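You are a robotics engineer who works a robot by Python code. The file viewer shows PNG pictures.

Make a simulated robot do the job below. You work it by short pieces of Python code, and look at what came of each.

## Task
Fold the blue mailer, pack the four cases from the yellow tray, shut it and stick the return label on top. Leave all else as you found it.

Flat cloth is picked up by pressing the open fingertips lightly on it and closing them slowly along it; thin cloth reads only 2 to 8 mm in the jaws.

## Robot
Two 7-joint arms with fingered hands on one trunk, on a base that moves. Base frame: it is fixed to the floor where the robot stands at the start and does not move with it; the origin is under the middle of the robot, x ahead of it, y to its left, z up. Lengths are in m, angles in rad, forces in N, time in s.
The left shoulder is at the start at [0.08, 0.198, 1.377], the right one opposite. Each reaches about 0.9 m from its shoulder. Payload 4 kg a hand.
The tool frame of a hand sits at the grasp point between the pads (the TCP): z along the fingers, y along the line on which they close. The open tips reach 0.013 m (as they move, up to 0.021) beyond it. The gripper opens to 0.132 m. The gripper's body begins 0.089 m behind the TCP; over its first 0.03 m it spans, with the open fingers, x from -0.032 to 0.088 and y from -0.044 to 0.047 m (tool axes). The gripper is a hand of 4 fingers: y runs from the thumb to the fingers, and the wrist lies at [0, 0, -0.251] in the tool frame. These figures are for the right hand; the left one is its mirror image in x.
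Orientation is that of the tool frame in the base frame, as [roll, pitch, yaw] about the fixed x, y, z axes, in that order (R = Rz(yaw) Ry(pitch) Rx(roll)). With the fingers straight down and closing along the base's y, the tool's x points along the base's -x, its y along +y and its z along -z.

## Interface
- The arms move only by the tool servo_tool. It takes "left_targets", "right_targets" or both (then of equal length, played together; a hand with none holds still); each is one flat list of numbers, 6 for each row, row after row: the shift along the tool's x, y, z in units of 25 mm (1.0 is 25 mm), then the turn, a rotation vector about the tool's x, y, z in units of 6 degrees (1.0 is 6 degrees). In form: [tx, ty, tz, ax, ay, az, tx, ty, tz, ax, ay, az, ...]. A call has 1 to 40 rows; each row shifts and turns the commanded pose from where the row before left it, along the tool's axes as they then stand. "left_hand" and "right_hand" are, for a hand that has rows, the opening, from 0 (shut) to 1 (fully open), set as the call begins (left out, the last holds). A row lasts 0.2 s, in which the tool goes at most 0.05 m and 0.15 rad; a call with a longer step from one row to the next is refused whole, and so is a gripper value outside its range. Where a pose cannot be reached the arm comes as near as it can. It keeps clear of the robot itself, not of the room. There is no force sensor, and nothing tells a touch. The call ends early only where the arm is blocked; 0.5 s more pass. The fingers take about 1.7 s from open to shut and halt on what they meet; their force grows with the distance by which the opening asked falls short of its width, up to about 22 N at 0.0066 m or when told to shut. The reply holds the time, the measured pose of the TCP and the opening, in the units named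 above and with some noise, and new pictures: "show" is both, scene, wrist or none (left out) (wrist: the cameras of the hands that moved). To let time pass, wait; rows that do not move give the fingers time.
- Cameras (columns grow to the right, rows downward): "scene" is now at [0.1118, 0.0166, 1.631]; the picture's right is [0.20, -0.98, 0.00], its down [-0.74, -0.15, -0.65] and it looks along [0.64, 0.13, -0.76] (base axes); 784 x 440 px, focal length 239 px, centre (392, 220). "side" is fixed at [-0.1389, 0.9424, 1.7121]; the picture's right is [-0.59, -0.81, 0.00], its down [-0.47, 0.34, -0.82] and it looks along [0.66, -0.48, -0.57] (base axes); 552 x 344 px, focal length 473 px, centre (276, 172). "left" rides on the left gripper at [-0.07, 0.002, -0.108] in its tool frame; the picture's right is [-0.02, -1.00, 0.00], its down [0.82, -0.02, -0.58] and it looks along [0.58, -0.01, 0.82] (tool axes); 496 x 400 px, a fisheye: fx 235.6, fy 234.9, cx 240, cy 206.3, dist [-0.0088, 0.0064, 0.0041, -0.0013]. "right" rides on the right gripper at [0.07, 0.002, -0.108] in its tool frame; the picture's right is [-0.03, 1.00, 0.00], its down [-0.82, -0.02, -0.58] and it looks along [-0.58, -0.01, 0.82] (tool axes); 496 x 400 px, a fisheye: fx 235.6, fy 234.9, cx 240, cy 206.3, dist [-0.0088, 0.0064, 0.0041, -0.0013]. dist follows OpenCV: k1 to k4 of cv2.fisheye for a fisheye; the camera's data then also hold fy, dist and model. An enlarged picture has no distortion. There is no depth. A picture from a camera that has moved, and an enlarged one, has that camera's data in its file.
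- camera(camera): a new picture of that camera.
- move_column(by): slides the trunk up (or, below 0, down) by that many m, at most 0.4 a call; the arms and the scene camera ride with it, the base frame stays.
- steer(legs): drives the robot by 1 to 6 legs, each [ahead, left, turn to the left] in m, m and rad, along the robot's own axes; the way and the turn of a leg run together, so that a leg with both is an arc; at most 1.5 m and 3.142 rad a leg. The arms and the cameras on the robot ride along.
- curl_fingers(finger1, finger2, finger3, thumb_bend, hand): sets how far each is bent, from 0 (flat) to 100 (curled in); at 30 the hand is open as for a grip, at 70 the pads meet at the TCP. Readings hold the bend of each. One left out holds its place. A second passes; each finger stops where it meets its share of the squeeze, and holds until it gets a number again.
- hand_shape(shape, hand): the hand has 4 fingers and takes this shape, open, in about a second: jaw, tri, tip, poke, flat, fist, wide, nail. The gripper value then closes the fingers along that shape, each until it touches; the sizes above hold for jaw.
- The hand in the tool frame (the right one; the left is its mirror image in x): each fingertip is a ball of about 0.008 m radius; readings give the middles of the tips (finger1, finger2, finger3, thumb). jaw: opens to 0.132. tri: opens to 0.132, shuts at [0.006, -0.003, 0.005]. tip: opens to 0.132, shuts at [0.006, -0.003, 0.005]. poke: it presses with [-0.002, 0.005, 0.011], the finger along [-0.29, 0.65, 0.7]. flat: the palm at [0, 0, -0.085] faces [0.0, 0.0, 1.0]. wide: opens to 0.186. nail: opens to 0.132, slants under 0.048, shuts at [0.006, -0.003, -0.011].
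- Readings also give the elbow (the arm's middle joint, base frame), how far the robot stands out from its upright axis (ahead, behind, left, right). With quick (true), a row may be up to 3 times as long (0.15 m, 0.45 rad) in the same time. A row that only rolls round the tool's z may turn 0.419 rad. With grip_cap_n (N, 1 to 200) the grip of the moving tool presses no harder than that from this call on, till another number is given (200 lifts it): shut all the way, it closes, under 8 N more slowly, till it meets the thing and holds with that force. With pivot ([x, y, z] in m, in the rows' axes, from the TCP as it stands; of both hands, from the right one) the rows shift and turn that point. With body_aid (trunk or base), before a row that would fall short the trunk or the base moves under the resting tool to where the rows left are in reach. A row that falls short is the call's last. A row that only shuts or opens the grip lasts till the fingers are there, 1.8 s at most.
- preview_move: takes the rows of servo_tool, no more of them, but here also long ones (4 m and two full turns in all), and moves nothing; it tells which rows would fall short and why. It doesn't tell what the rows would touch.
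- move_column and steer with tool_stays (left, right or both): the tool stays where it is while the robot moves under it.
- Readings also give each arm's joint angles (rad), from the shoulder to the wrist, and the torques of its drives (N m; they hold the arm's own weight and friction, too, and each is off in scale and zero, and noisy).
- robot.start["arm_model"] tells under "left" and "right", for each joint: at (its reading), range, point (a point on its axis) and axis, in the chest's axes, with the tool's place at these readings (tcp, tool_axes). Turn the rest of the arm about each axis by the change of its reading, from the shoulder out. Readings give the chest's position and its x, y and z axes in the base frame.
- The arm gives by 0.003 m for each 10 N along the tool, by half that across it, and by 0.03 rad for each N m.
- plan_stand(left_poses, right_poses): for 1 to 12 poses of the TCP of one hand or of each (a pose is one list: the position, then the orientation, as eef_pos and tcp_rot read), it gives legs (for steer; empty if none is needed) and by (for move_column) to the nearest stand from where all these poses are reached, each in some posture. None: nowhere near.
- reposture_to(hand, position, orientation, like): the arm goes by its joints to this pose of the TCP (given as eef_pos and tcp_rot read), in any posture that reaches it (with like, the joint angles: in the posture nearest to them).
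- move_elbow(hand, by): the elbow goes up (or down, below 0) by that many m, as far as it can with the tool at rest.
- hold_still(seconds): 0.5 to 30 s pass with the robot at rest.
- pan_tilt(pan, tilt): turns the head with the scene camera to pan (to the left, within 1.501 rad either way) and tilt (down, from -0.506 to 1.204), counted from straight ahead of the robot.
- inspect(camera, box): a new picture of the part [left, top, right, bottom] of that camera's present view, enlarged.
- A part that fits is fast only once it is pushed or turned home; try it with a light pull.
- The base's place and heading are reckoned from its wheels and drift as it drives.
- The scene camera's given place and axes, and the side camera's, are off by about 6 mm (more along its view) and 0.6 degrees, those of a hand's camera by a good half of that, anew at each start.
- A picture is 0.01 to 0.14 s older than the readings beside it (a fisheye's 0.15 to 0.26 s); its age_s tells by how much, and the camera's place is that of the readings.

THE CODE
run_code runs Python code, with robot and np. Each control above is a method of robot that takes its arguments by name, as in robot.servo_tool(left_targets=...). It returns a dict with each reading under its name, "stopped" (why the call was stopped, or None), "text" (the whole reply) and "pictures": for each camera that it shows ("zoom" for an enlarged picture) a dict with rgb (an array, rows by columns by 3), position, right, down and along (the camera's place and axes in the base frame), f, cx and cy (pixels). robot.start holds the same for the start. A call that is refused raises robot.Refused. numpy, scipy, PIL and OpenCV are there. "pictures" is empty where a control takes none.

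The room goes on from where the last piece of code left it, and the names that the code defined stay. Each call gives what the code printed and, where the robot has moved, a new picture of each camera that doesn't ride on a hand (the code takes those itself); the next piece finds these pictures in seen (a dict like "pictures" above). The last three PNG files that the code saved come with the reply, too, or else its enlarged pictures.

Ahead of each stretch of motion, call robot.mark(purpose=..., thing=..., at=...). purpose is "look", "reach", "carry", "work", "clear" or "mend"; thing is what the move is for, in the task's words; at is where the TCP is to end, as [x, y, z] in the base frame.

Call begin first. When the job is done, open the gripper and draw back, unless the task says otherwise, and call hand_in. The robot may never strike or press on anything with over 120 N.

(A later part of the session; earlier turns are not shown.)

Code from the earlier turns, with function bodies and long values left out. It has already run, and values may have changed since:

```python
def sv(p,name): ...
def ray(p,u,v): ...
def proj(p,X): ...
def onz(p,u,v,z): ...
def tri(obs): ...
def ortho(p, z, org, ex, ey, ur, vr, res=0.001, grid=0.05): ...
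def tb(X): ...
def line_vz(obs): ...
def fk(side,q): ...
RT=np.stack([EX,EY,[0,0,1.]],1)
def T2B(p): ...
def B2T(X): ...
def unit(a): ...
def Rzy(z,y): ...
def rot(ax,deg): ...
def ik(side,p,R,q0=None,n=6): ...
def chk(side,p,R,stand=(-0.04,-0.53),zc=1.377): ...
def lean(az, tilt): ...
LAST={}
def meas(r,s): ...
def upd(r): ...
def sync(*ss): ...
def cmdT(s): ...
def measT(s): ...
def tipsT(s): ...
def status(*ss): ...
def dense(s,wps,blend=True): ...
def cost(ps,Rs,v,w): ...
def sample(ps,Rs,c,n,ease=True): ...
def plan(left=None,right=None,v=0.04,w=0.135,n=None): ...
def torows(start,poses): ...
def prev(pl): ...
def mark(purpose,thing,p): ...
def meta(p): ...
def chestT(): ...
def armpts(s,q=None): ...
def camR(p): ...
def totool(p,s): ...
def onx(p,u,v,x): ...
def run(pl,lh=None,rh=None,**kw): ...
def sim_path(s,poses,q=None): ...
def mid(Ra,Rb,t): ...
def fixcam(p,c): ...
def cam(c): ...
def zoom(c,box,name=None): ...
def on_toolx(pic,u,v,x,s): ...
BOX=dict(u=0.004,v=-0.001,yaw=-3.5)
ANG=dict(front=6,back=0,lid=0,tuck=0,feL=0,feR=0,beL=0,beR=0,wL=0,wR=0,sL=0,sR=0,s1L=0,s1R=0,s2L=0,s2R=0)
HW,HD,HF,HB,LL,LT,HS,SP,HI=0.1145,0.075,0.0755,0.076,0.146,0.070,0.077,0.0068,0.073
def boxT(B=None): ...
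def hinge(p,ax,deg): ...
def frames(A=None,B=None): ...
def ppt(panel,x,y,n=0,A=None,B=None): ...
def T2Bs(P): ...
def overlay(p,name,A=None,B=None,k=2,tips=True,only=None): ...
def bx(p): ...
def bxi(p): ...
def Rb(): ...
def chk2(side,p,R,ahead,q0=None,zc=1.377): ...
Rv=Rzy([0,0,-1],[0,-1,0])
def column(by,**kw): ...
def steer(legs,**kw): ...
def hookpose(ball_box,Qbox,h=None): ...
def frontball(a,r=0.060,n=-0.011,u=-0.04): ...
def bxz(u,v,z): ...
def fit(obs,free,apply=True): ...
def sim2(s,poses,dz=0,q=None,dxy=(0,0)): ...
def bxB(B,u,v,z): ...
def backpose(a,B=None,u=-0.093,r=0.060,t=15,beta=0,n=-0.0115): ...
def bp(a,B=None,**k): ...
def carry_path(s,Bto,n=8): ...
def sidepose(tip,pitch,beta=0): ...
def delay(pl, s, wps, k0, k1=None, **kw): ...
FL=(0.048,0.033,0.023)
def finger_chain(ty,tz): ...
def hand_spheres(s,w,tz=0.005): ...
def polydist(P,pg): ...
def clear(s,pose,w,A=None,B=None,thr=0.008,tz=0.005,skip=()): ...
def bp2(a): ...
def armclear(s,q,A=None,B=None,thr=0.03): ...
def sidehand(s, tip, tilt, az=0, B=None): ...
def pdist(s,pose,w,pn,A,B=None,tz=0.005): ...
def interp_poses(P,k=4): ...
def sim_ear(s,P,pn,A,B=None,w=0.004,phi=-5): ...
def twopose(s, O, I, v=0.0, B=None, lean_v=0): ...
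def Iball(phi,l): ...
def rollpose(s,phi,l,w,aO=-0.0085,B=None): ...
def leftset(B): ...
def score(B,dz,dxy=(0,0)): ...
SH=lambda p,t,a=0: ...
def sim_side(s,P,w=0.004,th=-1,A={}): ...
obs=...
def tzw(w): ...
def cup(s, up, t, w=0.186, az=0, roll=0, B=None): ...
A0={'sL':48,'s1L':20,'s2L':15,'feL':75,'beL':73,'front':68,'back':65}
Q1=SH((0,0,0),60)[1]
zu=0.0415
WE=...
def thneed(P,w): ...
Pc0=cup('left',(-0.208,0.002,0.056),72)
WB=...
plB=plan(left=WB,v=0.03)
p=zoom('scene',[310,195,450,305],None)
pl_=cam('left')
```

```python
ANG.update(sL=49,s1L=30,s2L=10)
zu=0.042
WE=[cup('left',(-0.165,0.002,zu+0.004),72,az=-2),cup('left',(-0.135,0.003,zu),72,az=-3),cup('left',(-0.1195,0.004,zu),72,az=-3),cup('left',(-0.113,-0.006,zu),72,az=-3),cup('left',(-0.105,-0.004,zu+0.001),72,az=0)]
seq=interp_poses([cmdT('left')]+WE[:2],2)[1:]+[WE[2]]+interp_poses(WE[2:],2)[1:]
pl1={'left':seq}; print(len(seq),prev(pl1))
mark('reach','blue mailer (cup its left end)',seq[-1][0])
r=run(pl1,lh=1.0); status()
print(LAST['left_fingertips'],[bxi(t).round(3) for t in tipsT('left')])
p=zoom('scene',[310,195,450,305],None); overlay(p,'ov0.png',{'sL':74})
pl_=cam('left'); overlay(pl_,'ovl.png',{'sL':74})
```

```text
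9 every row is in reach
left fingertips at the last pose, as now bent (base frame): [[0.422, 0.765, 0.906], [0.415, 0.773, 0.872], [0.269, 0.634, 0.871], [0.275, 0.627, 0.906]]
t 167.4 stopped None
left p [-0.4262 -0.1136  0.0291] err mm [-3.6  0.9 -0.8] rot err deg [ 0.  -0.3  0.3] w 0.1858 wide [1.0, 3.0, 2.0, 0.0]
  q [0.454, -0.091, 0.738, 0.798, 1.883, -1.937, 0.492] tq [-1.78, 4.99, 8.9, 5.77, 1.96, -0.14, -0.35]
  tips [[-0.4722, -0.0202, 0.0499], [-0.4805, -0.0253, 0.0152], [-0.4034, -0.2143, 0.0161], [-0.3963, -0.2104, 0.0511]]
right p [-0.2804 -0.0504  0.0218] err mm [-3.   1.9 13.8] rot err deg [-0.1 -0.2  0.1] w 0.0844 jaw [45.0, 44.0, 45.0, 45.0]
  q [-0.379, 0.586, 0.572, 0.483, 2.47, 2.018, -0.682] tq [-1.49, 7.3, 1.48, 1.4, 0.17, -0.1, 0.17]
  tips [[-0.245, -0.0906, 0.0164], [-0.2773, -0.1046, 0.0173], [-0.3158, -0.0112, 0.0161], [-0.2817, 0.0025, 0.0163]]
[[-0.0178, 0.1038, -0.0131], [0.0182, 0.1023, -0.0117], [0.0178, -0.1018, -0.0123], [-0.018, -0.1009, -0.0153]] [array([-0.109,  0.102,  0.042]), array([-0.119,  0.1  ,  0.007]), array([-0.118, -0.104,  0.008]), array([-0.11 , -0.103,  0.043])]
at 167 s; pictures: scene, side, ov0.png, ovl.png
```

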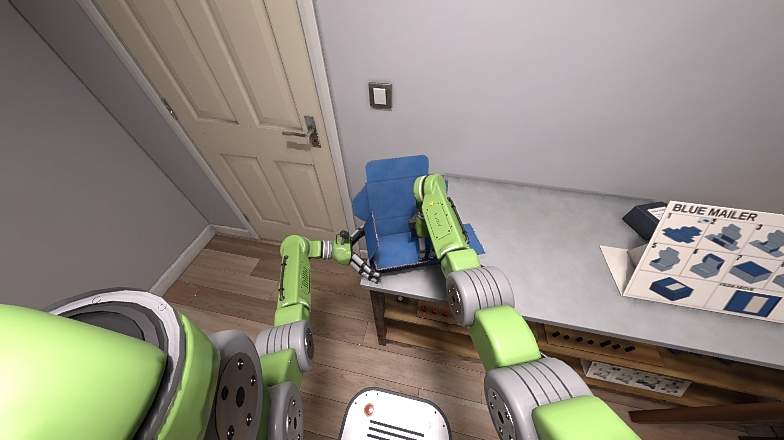

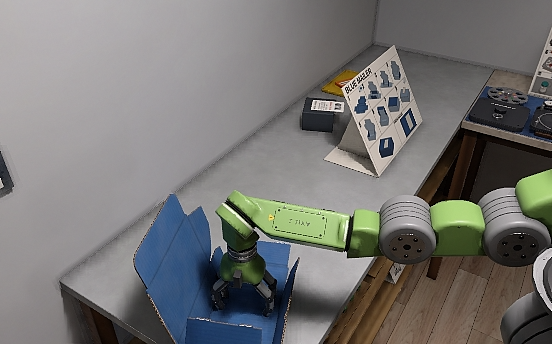

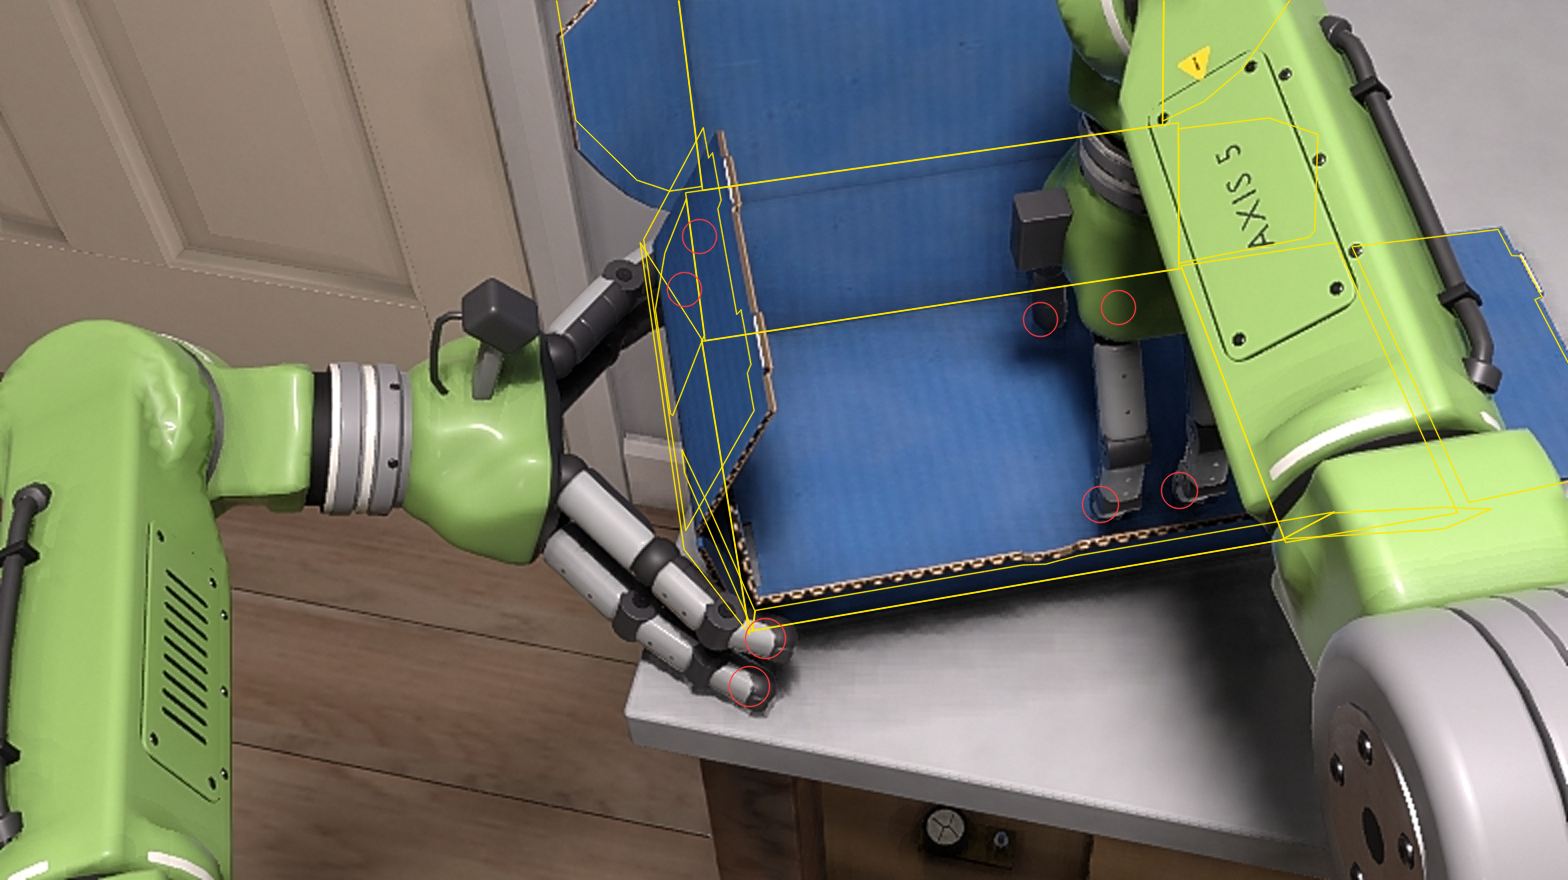

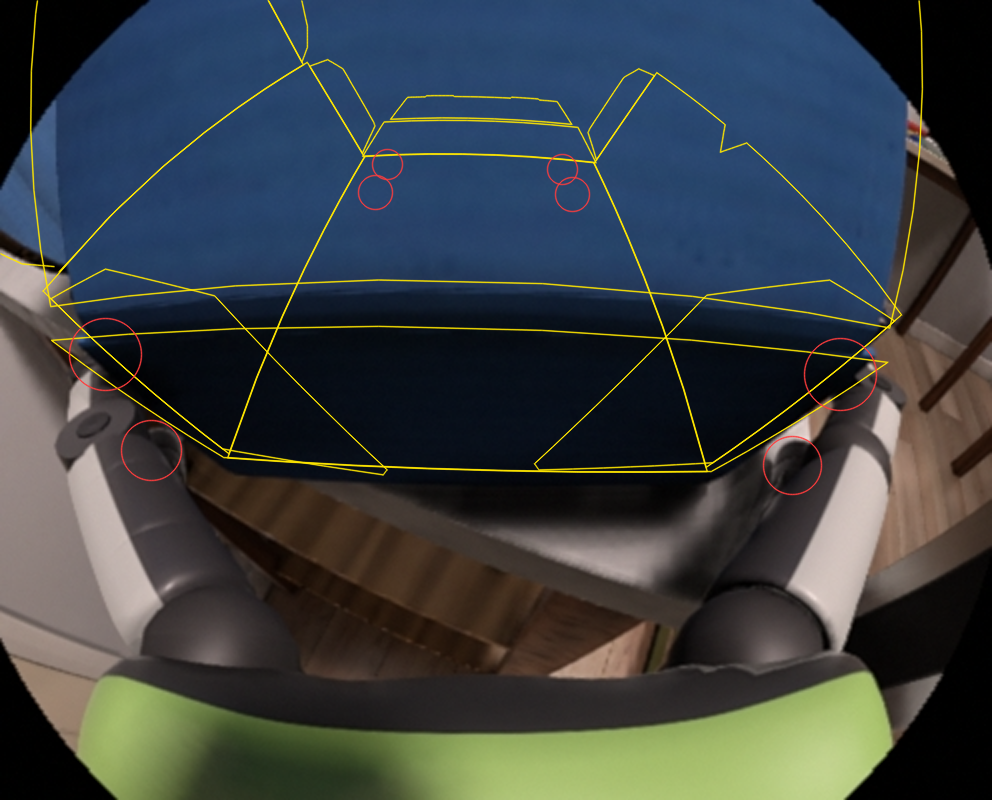

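```python
Pg=cup('left',(-0.096,-0.001,0.05),72,w=0.155)
seq=interp_poses([cmdT('left'),Pg],4)[1:]+[Pg]*2
mark('work','blue mailer (hold front and back walls upright)',Pg[0])
r=run({'left':seq},lh=0.74,grip_cap_n=16); status()
print(LAST['left_fingertips'],[bxi(t).round(3) for t in tipsT('left')])
ANG.update(sL=89,front=89,back=89,feL=90,beL=90,s1L=35,s2L=10)
p=zoom('scene',[310,195,450,305],None); overlay(p,'ov0.png')
pl_=cam('left'); overlay(pl_,'ovl.png')
```

```text
t 169.1 stopped None
left p [-0.4254 -0.113   0.0368] err mm [-1.  -0.9 -3.3] rot err deg [-0.4 -0.3  0.6] w 0.166 wide [16.0, 24.0, 23.0, 0.0]
  q [0.456, -0.099, 0.759, 0.806, 1.887, -1.946, 0.524] tq [-1.98, 5.62, 11.22, 7.77, 3.65, 0.0, -0.52]
  tips [[-0.4574, -0.0302, 0.0546], [-0.4618, -0.0405, 0.0199], [-0.3999, -0.1911, 0.0209], [-0.3918, -0.1914, 0.0564]]
right p [-0.2803 -0.0505  0.0218] err mm [-2.9  1.8 13.8] rot err deg [0.2 0.2 0.3] w 0.084 jaw [45.0, 44.0, 45.0, 45.0]
  q [-0.379, 0.576, 0.581, 0.492, 2.471, 2.018, -0.682] tq [-1.12, 7.81, 1.72, 1.5, 0.34, -0.32, 0.12]
  tips [[-0.2448, -0.0905, 0.016], [-0.277, -0.1046, 0.017], [-0.3159, -0.0114, 0.0165], [-0.2819, 0.0025, 0.0166]]
[[-0.0184, 0.0885, -0.0036], [0.0172, 0.081, -0.0006], [0.0178, -0.0818, -0.001], [-0.0182, -0.0855, -0.0049]] [array([-0.099,  0.087,  0.047]), array([-0.107,  0.079,  0.012]), array([-0.106, -0.084,  0.013]), array([-0.099, -0.087,  0.048])]
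at 169 s; pictures: scene, side, ov0.png, ovl.png
```

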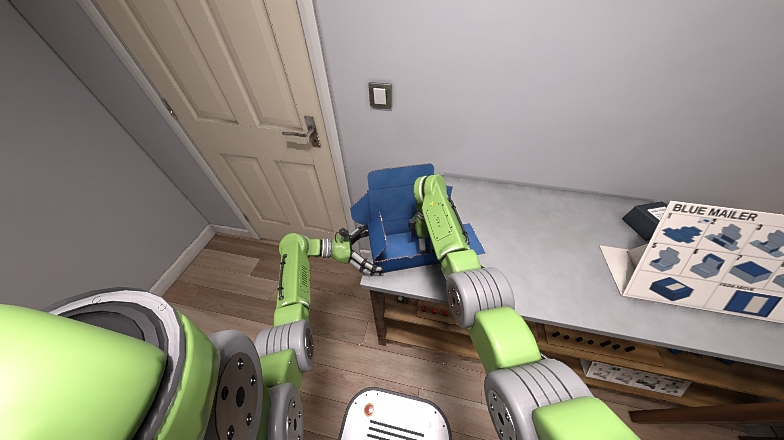

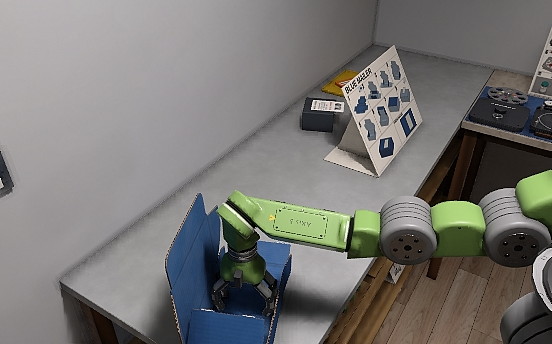

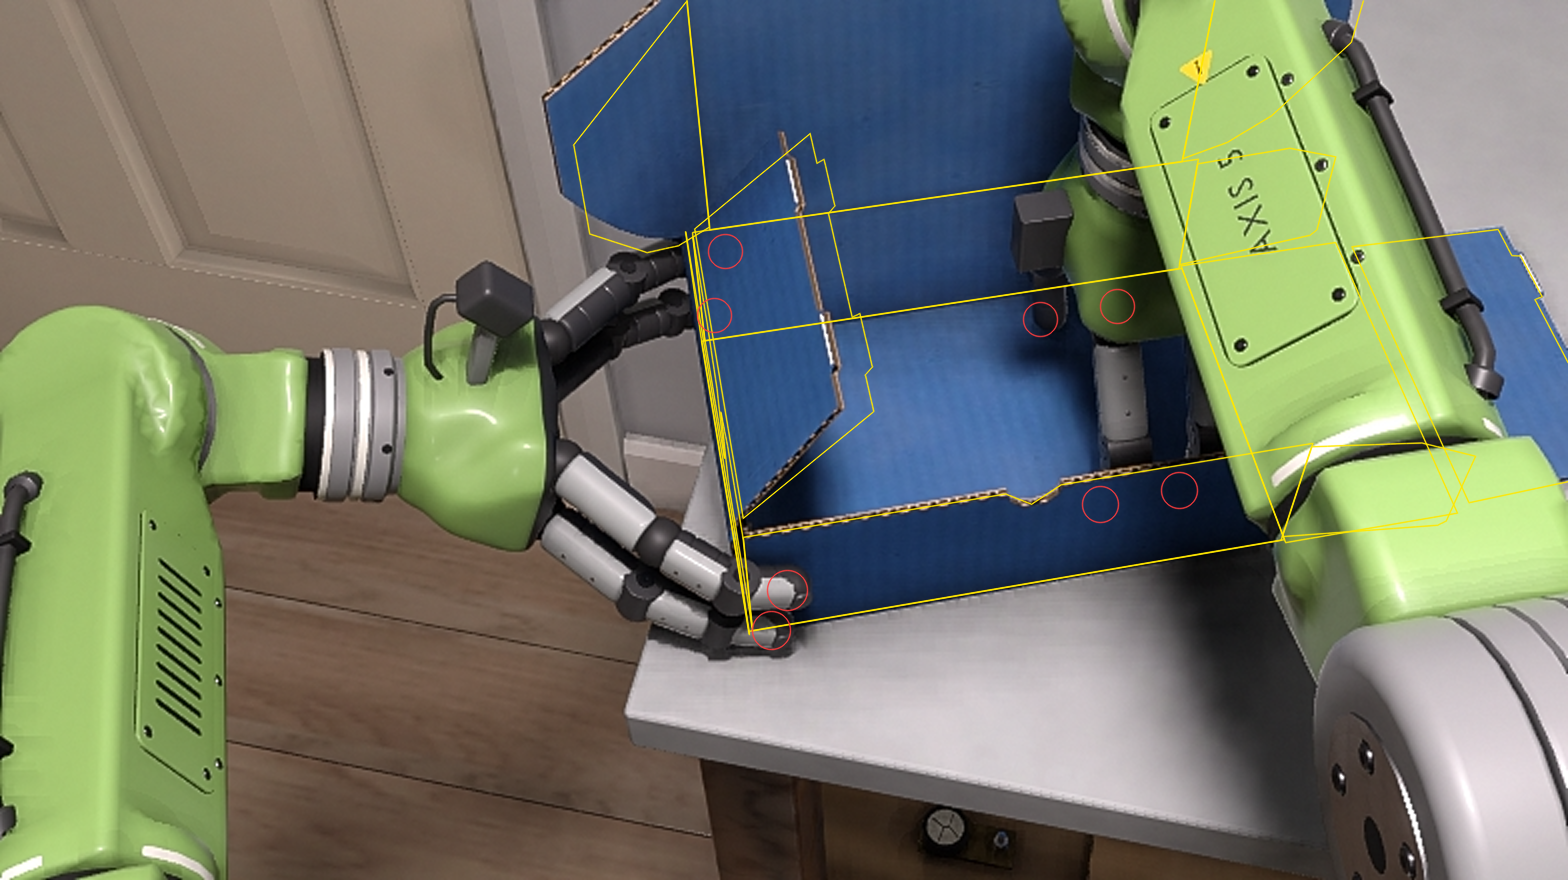

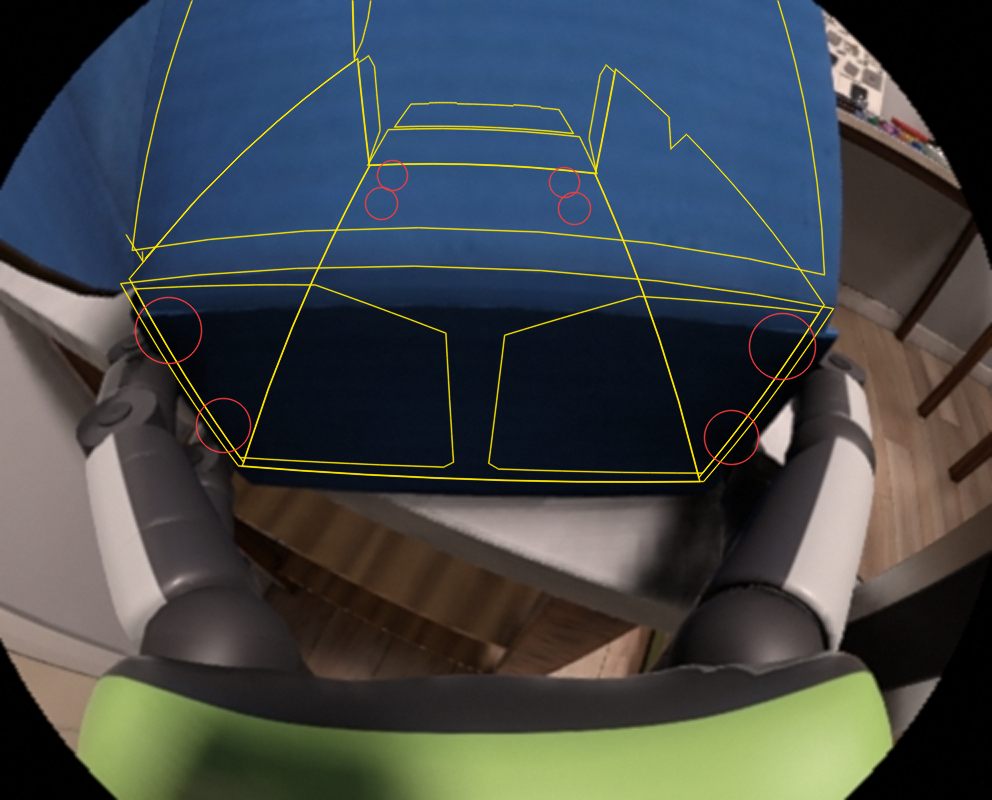

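```python
obs=[(p,781/2,132/2,'s2L',-0.2713,0.0695),(p,841/2,407/2,'s2L',-0.2713,-0.0695),(p,545/2,97/2,'wL',-0.171,0.268),(p,563/2,195/2,'wL',-0.171,0.215),(p,744/2,531/2,'front',-0.113,-0.1505),(p,1031/2,502/2,'front',0,-0.1395)]
ANG.update(s2L=0)
fit(obs,['s1L','wL','front','lid'])
def poker(s,a,z,ln,lr=3,v=0.0,B=None):
    # hand s works on the far side wall with its leading pair of tips at (a inward of the side crease, z); ln: wrist leans away from that wall
    g=-1 if s=='right' else 1
    M=boxT(B); Q=M[:3,:3]@rot([1,0,0],lr)@rot([0,1,0],-g*ln)@Rv
    tip=(M@np.r_[g*(HW+0.0012-a),v,z,1])[:3]
    return (tip-Q@np.array([g*0.018,0,0.005]),Q)
Rh=Rb()@Rv
WR=[(bxz(0.058,0,0.05),Rh),(bxz(0.04,-0.002,0.125),Rh),poker('right',0.06,0.172,3),poker('right',0.016,0.16,0),poker('right',0.011,0.138,0)]
WK=[poker('right',*Iball(f,l),ln) for f,l,ln in [(45,.06,0),(60,.06,0),(75,.06,1),(90,.059,2),(105,.058,4),(120,.057,6),(135,.056,8),(150,.055,10),(165,.054,11),(178,.053,12)]]
plR=plan(right=WR,v=0.04); print(len(plR['right']),prev({'right':plR['right']+WK}))
for ps in plR['right']: print(bxi(ps[0]).round(3),clear('right',ps,0.04,thr=0.012))
for ps,f in zip(WK,[45,60,75,90,105,120,135,150,165,178]): print(f,bxi(ps[0]).round(3),clear('right',ps,0.025,{'s1L':min(f,90)*0.6+max(0,f-90)*0.4,'s2L':f-min(f,90)*0.6-max(0,f-90)*0.4},thr=0.008))
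print(sim2('right',WR+WK).round(2))
```

```text
{'s1L': 34.2, 'wL': 29.6, 'front': 90.3, 'lid': -2.7} res mm [ 0.7 -3.9  0.9 -1.8 -0.2 -0.3 -0.   0.5 -0.7  0.7 -0.3 -0.6]
9 every row is in reach
right fingertips at the last pose, as now bent (base frame): [[0.343, 0.634, 0.877], [0.318, 0.658, 0.885], [0.391, 0.728, 0.89], [0.417, 0.702, 0.882]]
[ 0.059 -0.     0.019] {'table': ('cam+tip', 9), 'base': ('cam+tip', 6)}
[ 0.055 -0.     0.054] {}
[ 0.047 -0.001  0.088] {}
[ 0.036 -0.002  0.12 ] {}
[ 0.008 -0.001  0.142] {}
[-0.02  -0.001  0.163] {}
[-0.051 -0.     0.173] {'s2L': ('far+tip', 11)}
[-0.082 -0.     0.162] {'s2L': ('cam+tip', 2)}
[-0.087 -0.     0.143] {'s2L': ('cam-f2', -6)}
45 [-0.059 -0.     0.136] {'s2L': ('far+tip', -4)}
60 [-0.047 -0.     0.125] {'s2L': ('far+tip', -4)}
75 [-0.038 -0.     0.11 ] {'s2L': ('far+tip', -4)}
90 [-0.034 -0.     0.094] {'s2L': ('far+tip', -4)}
105 [-0.034 -0.     0.078] {'s2L': ('far+tip', -4)}
120 [-0.037 -0.     0.062] {'s2L': ('far+tip', -4)}
135 [-0.045 -0.     0.048] {'s2L': ('far+tip', -4)}
150 [-0.055 -0.     0.036] {'s2L': ('far+tip', -3)}
165 [-0.067 -0.     0.028] {'s2L': ('far+tip', -3)}
178 [-0.079 -0.     0.024] {'base': ('cam+tip', 7), 'feL': ('far+tip', 7), 'beL': ('far-tip', 7), 's2L': ('far+tip', -2)}
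[[ 0.   -0.38  0.56  0.66  0.48  2.42  2.11 -0.73]
 [ 0.   -0.41  0.56  0.87  0.41  2.29  2.32 -0.83]
 [ 0.   -0.53  0.59  0.94  0.43  2.24  2.45 -0.79]
 [ 0.   -0.63  0.64  0.85  0.44  2.22  2.4  -0.68]
 [ 0.   -0.63  0.62  0.83  0.44  2.27  2.32 -0.61]
 [ 0.   -0.59  0.58  0.85  0.46  2.27  2.33 -0.66]
 [ 0.   -0.57  0.55  0.86  0.46  2.3   2.3  -0.66]
 [ 0.   -0.54  0.53  0.86  0.47  2.34  2.25 -0.65]
 [ 0.   -0.53  0.51  0.83  0.49  2.39  2.21 -0.63]
 [ 0.   -0.51  0.5   0.8   0.49  2.46  2.15 -0.61]
 [ 0.   -0.5   0.49  0.77  0.5   2.53  2.1  -0.59]
 [ 0.   -0.5   0.49  0.72  0.52  2.59  2.05 -0.56]
 [ 0.   -0.5   0.5   0.69  0.52  2.65  2.01 -0.54]
 [ 0.   -0.52  0.51  0.65  0.53  2.68  1.97 -0.51]
 [ 0.   -0.53  0.53  0.59  0.57  2.7   1.97 -0.49]]
at 169 s; pictures: scene, side
```

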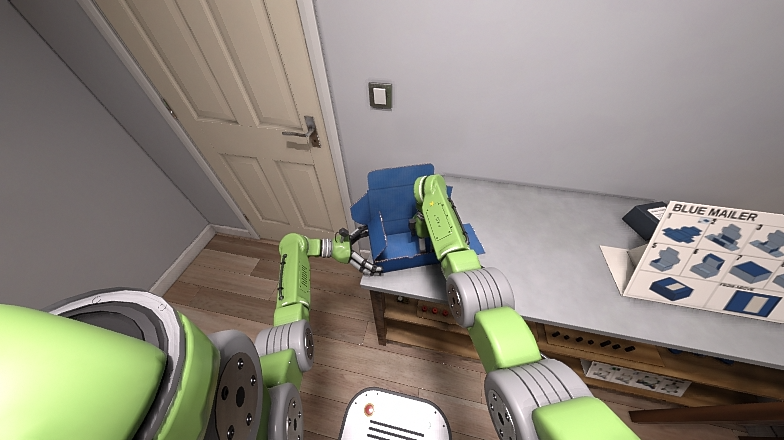

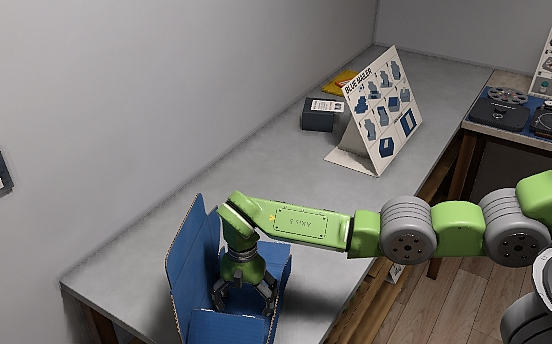

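```python
WR=[(bxz(0.058,0,0.05),Rh),(bxz(0.04,-0.002,0.125),Rh),poker('right',0.065,0.174,3),poker('right',0.031,0.168,0),poker('right',0.029,0.147,0)]
WK=[poker('right',*Iball(f,l),ln) for f,l,ln in [(47,.062,0),(60,.06,0),(75,.06,1),(90,.059,2),(105,.058,4),(120,.057,6),(135,.056,8)]]
plR=plan(right=WR,v=0.035)
pL,QL=cmdT('left'); delay(plR,'left',[(pL-[0,0,0.0045],QL)],0,2)
for ps in plR['right'][-4:]: print(bxi(ps[0]).round(3),clear('right',ps,0.025,thr=0.012))
mark('reach','blue mailer (left inner wall)',WR[-1][0])
r=run(plR,rh=0.19)
mark('work','blue mailer (roll left inner wall down)',WK[-1][0])
r=run({'right':WK}); status()
ANG.update(s1L=75,s2L=60)
p=zoom('scene',[330,195,450,290],None); overlay(p,'ov0.png')
pl_=cam('left'); overlay(pl_,'ovl.png')
pr_=cam('right'); overlay(pr_,'ovr.png')
```

```text
[-0.01  -0.001  0.159] {}
[-0.037 -0.     0.177] {}
[-0.067 -0.     0.17 ] {}
[-0.069 -0.     0.152] {'s2L': ('far+tip', 3)}
t 173.3 stopped None
left p [-0.4257 -0.1125  0.036 ] err mm [-1.2 -0.5  0.4] rot err deg [-0.2 -0.1  0. ] w 0.1651 wide [15.0, 24.0, 23.0, 0.0]
  q [0.452, -0.089, 0.756, 0.777, 1.881, -1.943, 0.492] tq [0.3, 4.79, 8.23, 5.42, 0.19, 0.21, -0.39]
  tips [[-0.4572, -0.0281, 0.0535], [-0.4614, -0.0396, 0.0189], [-0.401, -0.1909, 0.0197], [-0.3936, -0.193, 0.0549]]
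right p [-0.3741 -0.0922  0.0569] err mm [ 0.2 -1.4  1.2] rot err deg [-0.  -0.1 -0. ] w 0.0247 jaw [63.0, 62.0, 63.0, 63.0]
  q [-0.504, 0.501, 0.632, 0.641, 2.553, 2.107, -0.585] tq [-0.66, 17.02, 11.52, 8.0, 0.21, 0.11, -0.02]
  tips [[-0.3506, -0.104, 0.0487], [-0.3838, -0.1167, 0.0526], [-0.3983, -0.0805, 0.0556], [-0.3648, -0.066, 0.0509]]
at 173 s; pictures: scene, side, ov0.png, ovl.png, ovr.png
```

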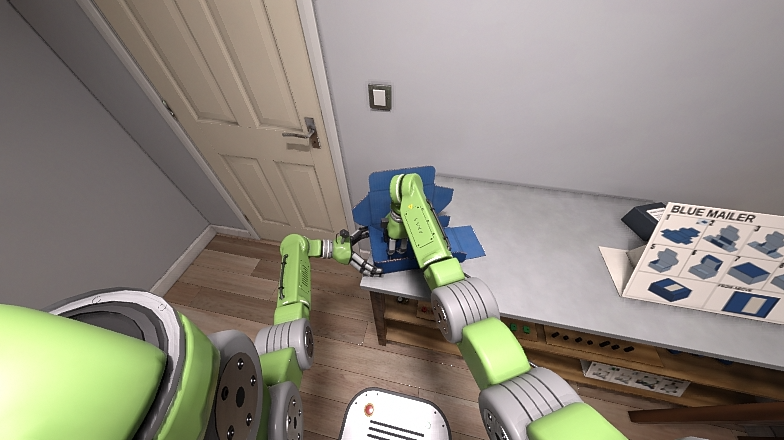

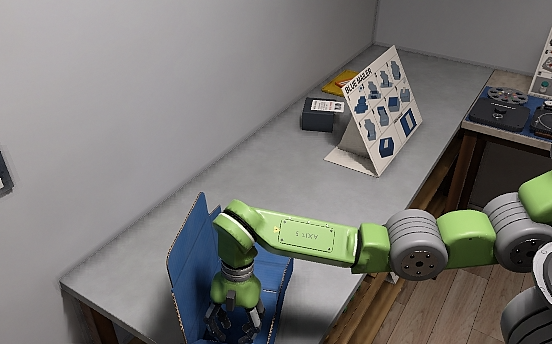

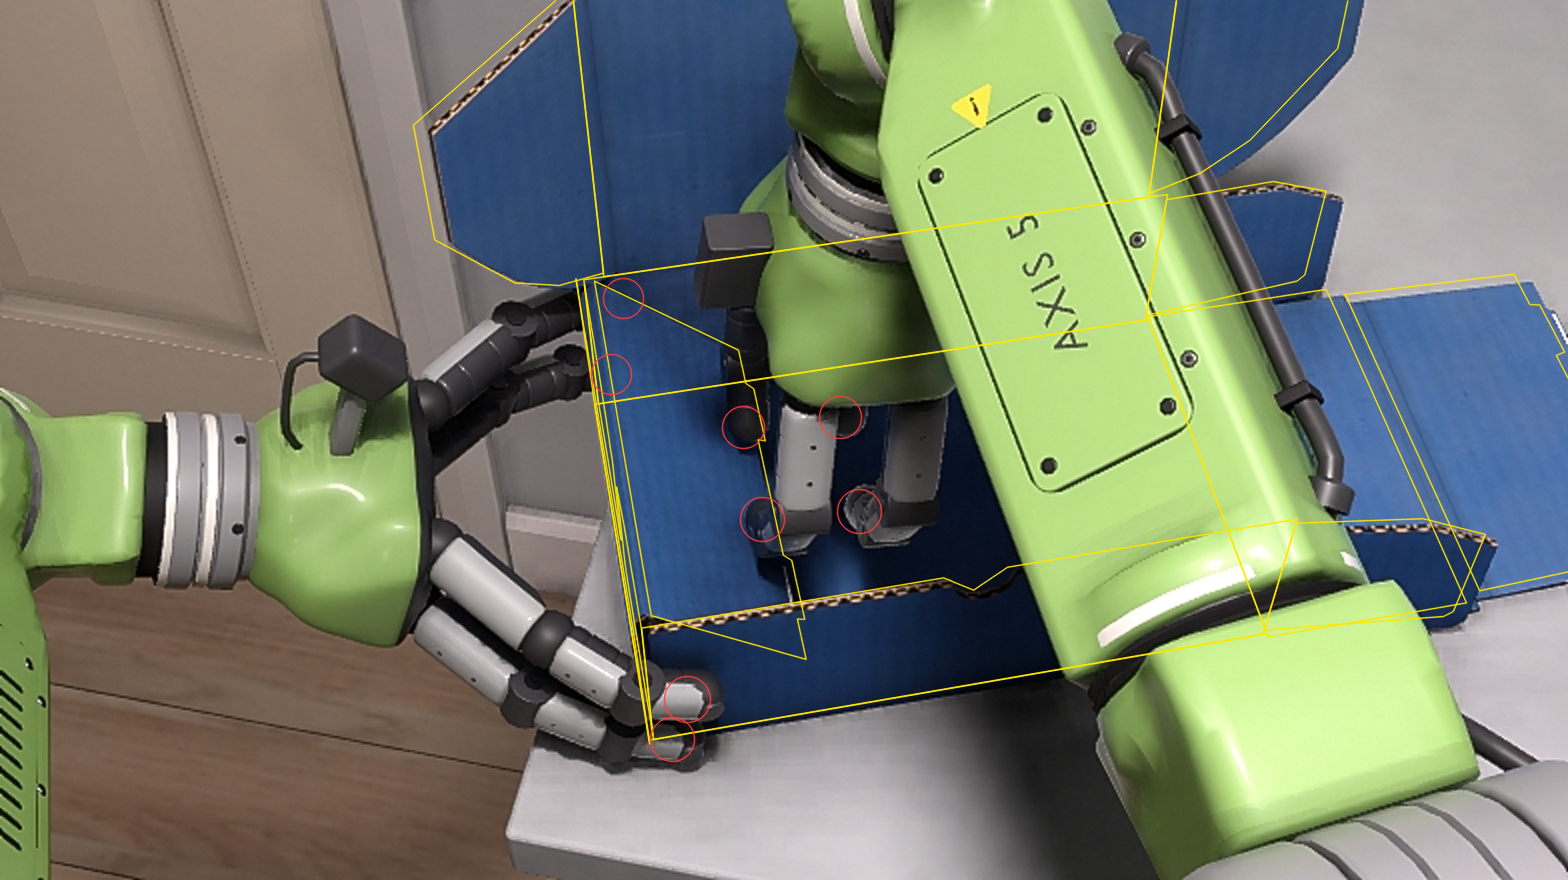

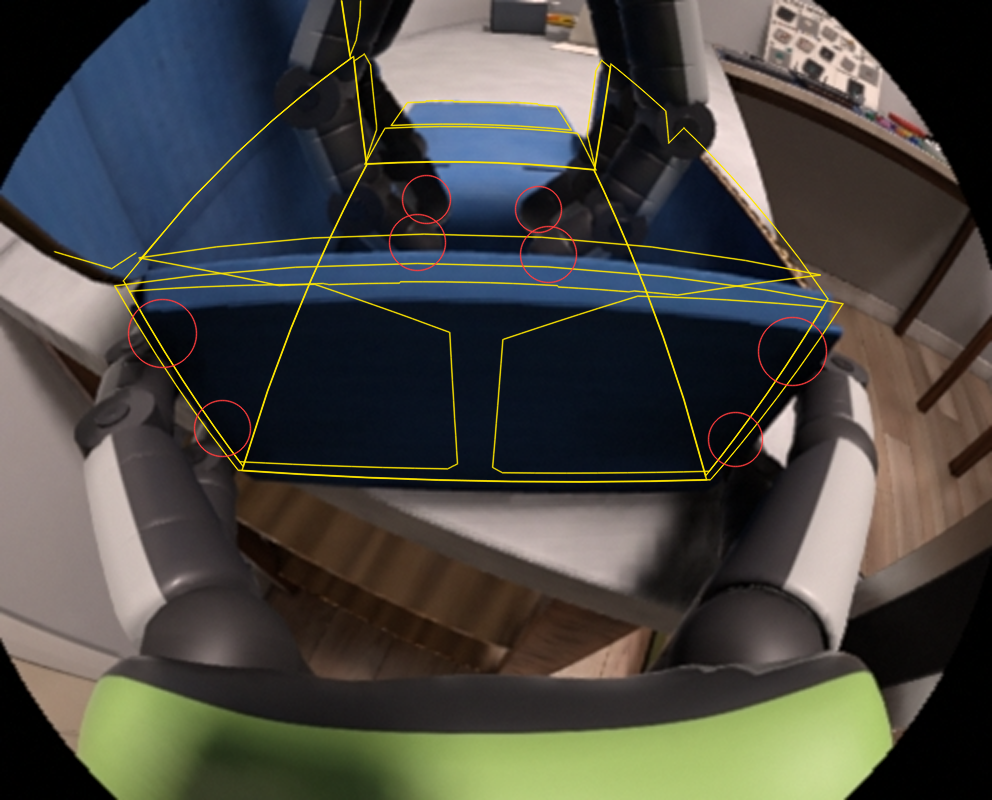

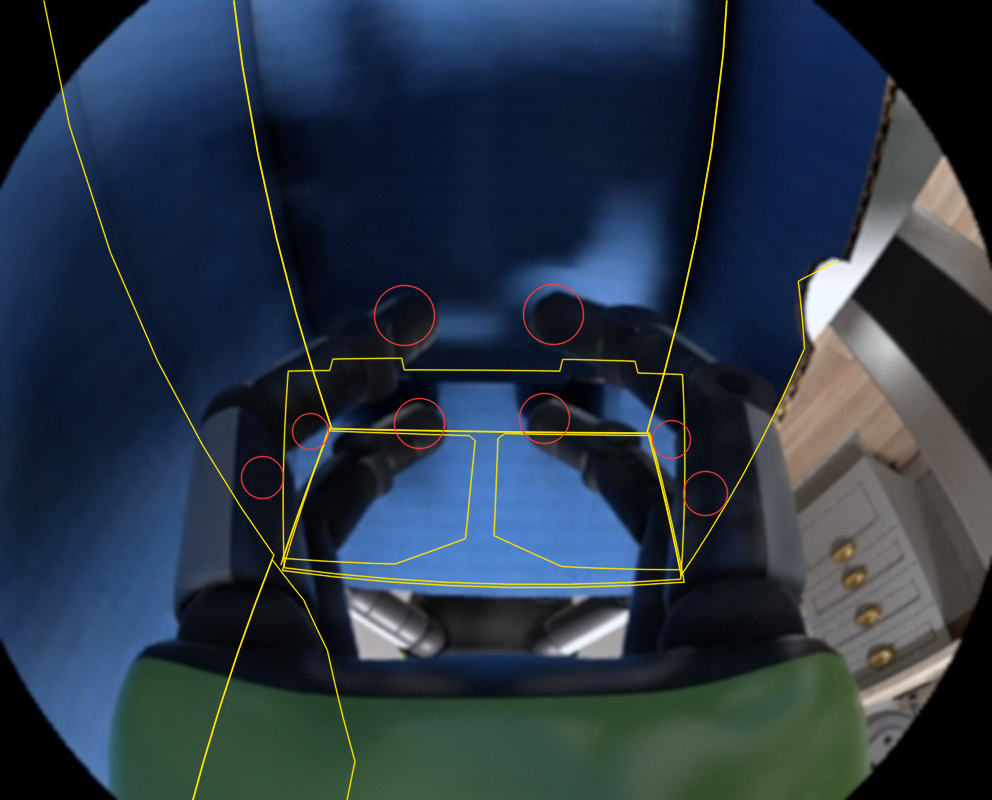

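```python
BOX.update(yaw=21.2,v=-0.0755)
WK=[poker('right',*Iball(f,l),ln) for f,l,ln in [(146,.055,9),(156,.054,10),(165,.053,11),(173,.052,12),(180,.052,12)]]+[poker('right',0.012,0.0225,12),poker('right',0.009,0.021,12)]
mark('work','blue mailer (press left inner wall out)',WK[-1][0])
r=run({'right':WK}); status()
ANG.update(s1L=90,s2L=90)
print([bxi(t).round(4) for t in tipsT('right')])
p=zoom('scene',[345,215,425,285],'z0.png')
pl_=cam('left'); overlay(pl_,'ovl.png')
zr=zoom('right',[130,150,370,330],'zr.png')
```

```text
t 175.2 stopped None
left p [-0.4287 -0.1122  0.0372] err mm [-4.2 -0.2  1.6] rot err deg [-0.2 -0.1  0.2] w 0.1644 wide [18.0, 24.0, 22.0, 0.0]
  q [0.459, -0.087, 0.756, 0.775, 1.885, -1.95, 0.494] tq [-2.49, 4.41, 8.22, 5.25, 1.37, 0.14, -0.34]
  tips [[-0.4581, -0.0298, 0.0542], [-0.464, -0.0394, 0.0203], [-0.4031, -0.1914, 0.0208], [-0.3956, -0.1912, 0.0564]]
right p [-0.4117 -0.1061  0.0335] err mm [3.3 1.3 3.4] rot err deg [ 0.2 -0.1 -0.1] w 0.0247 jaw [63.0, 62.0, 63.0, 63.0]
  q [-0.548, 0.534, 0.529, 0.653, 2.683, 1.983, -0.464] tq [-6.96, 16.7, 10.77, 7.55, 2.85, 1.04, 0.04]
  tips [[-0.3889, -0.1183, 0.0241], [-0.4215, -0.1326, 0.0313], [-0.4359, -0.0942, 0.0335], [-0.4025, -0.0801, 0.0264]]
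[array([-0.0676, -0.0197,  0.0161]), array([-0.1032, -0.0212,  0.0233]), array([-0.1026,  0.0198,  0.0255]), array([-0.0665,  0.0209,  0.0184])]
at 175 s; pictures: scene, side, z0.png, ovl.png, zr.png
```

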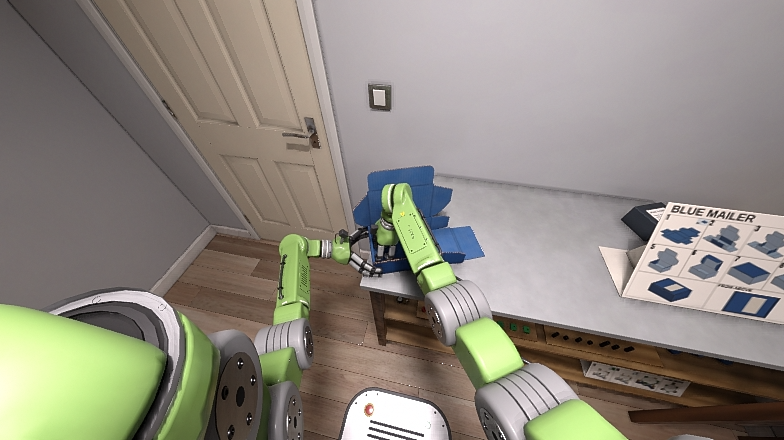

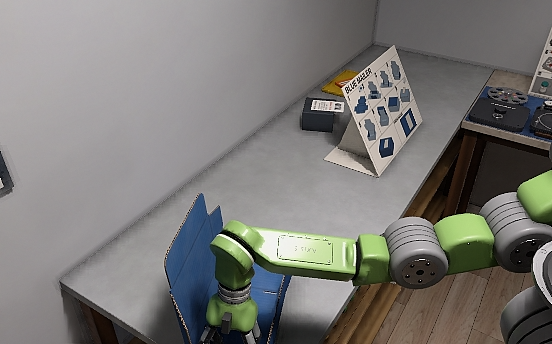

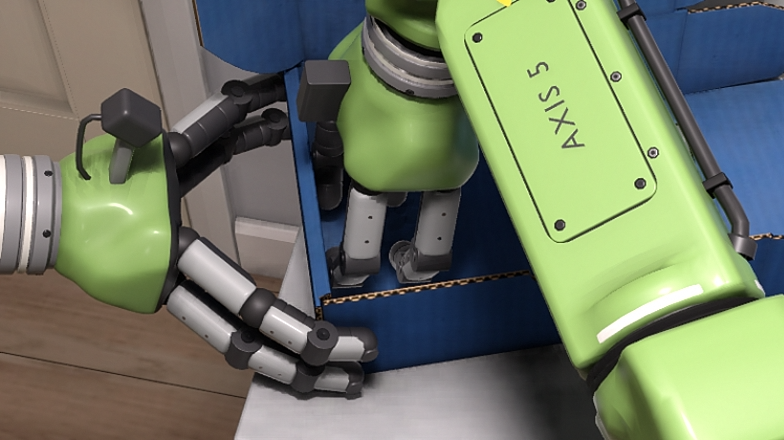

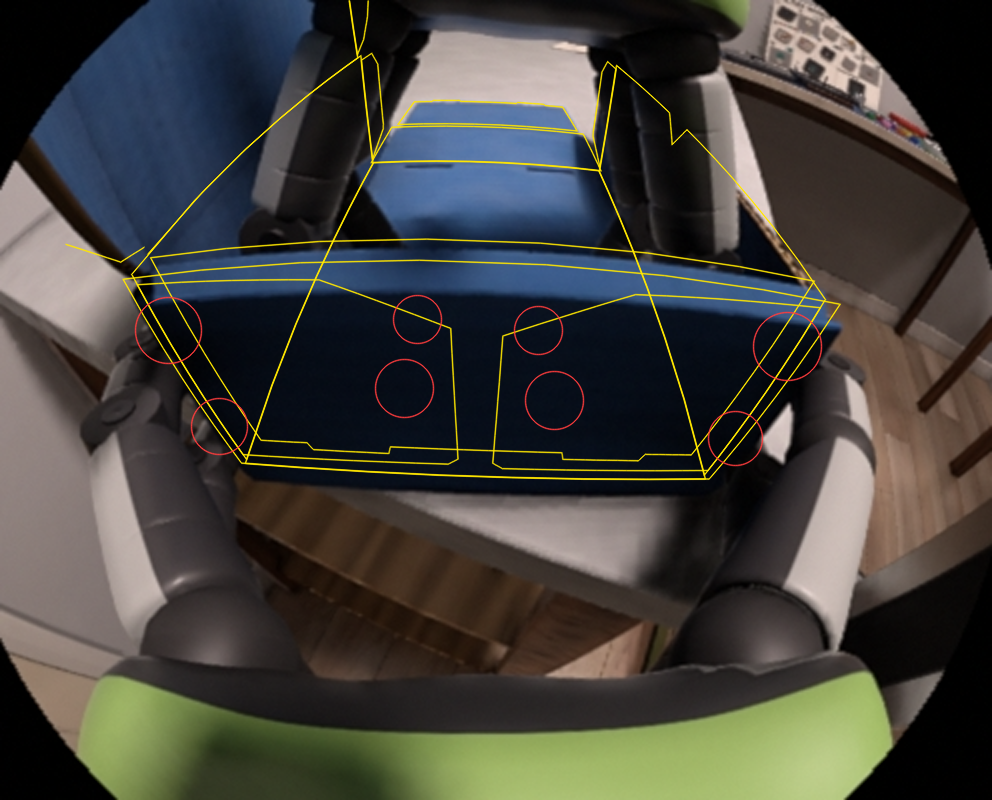

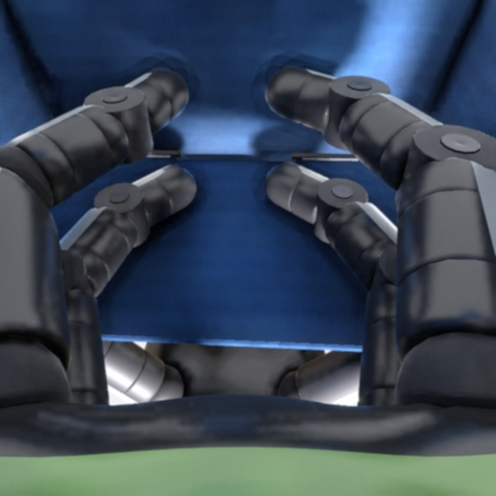

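```python
print(r['text'][:1500])
z1=zoom('right',[185,205,245,245],'z1.png')
z2=zoom('right',[255,205,315,245],'z2.png')
z3=zoom('left',[340,120,440,200],'z3.png')
```

```text
time: 175.2
left_eef_pos: [0.3535, 0.6977, 0.8922]
left_tcp_rot: [-3.13, 1.257, 2.344]
left_grip_width: 0.1644
left_shape: wide
left_bend: [18.0, 24.0, 22.0, 0.0]
left_fingertips: [[-0.0177, 0.0874, -0.0017], [0.0174, 0.0808, 0.0001], [0.0178, -0.0829, -0.0007], [-0.0182, -0.0857, -0.0051]]
left_joint angles: [0.459, -0.087, 0.756, 0.775, 1.885, -1.95, 0.494]
left_joint torques: [-2.49, 4.41, 8.22, 5.25, 1.37, 0.14, -0.34]
left_elbow: [-0.0153, 0.6511, 1.0438]
right_eef_pos: [0.3654, 0.6842, 0.8885]
right_tcp_rot: [-3.085, 0.207, -0.815]
right_grip_width: 0.0247
right_shape: jaw
right_bend: [63.0, 62.0, 63.0, 63.0]
right_fingertips: [[0.0182, 0.0201, 0.0047], [-0.0181, 0.0213, 0.0049], [-0.0176, -0.0198, 0.0048], [0.0193, -0.0205, 0.0044]]
right_joint angles: [-0.548, 0.534, 0.529, 0.653, 2.683, 1.983, -0.464]
right_joint torques: [-6.96, 16.7, 10.77, 7.55, 2.85, 1.04, 0.04]
right_elbow: [0.2031, 0.3928, 1.1278]
right joints allow a turn about the tool's z of: [3.491, -2.618]
trunk travel left (down, up): [-0.733, 0.107]
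robot x, y, heading: [-0.0943, 0.3496, 0.371]
stands out: [0.639, 0.275, 0.436, 0.29]
chest position: [-0.094, 0.3499, 1.3219]
chest axes: [[0.9316, 0.3634, -0.0019], [-0.3634, 0.9316, -0.0006], [0.0015, 0.0012, 1.0]]
head pan, tilt: [0.197, 0.857]
at 175 s; pictures: z1.png, z2.png, z3.png
```

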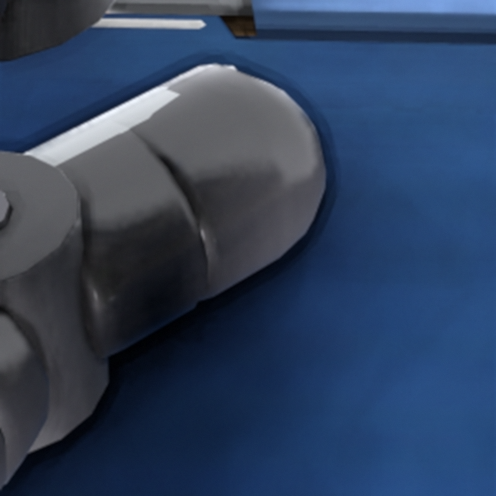

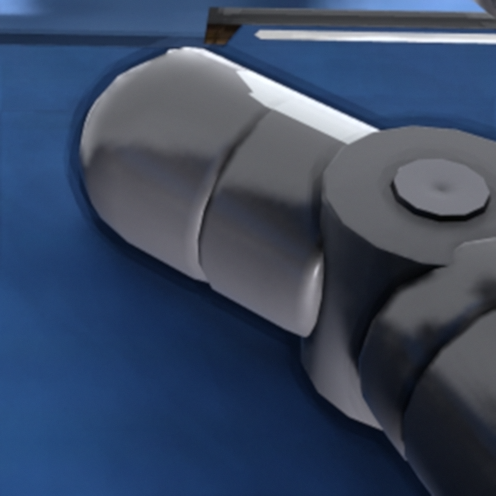

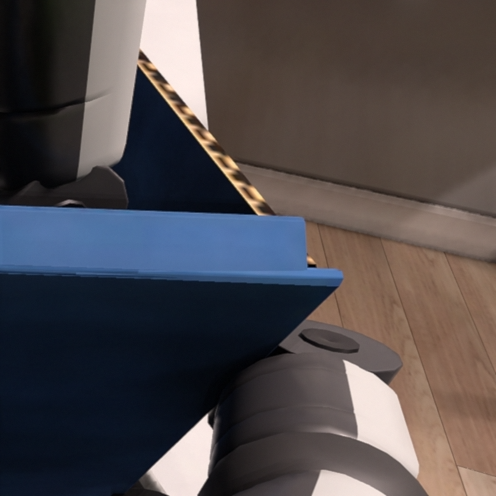

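```python
def onplane(pic,px,py,ax,val):
    c,d=ray(pic,px,py); c=bxi(B2T(c)); d=Rb().T@(RT.T@d); t=(val-c[ax])/d[ax]; return c+t*d
for nm,px,py,v in [('spine far',305,217,-0.0725),('spine near',307,268,-0.0725),('outer top in',342,271,-0.0765),('outer top out',341,285,-0.0765)]:
    print(nm,(onplane(z3,px,py,1,v)*1000).round(1))
for px,py in[(143,57),(200,131),(266,213),(312,263)]: print('front top',(onplane(z3,px,py,2,0.0755)*1000).round(1),(onplane(z3,px,py,1,-0.075)*1000).round(1))
for nm,px,py in[('slot near edge',208,8),('slot end at wall',205,44),('tab bottom',300,25),('white top',300,42),('wall bottom',100,42),('band',100,29)]:
    print(nm,(onplane(z2,px,py,2,0)*1000).round(1))
z4=zoom('right',[262,203,302,223],'z4.png')
z5=zoom('scene',[370,255,390,272],'z5.png')
```

```text
spine far [-113.6  -72.5   77.7]
spine near [-119.   -72.5   74.3]
outer top in [-119.4  -76.5   74.4]
outer top out [-120.7  -76.5   73.3]
front top [-65.9 -72.1  75.5] [-61.2 -75.   73.6]
front top [-89.7 -71.4  75.5] [-85.  -75.   73.1]
front top [-109.7  -71.2   75.5] [-105.8  -75.    73. ]
front top [-119.5  -71.9   75.5] [-116.8  -75.    73.4]
slot near edge [-111.9  -26.7    0. ]
slot end at wall [-116.6  -26.9    0. ]
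tab bottom [-113.9  -35.3    0. ]
white top [-116.1  -35.6    0. ]
wall bottom [-116.6  -17.2    0. ]
band [-114.9  -17.1    0. ]
at 175 s; pictures: z4.png, z5.png
```

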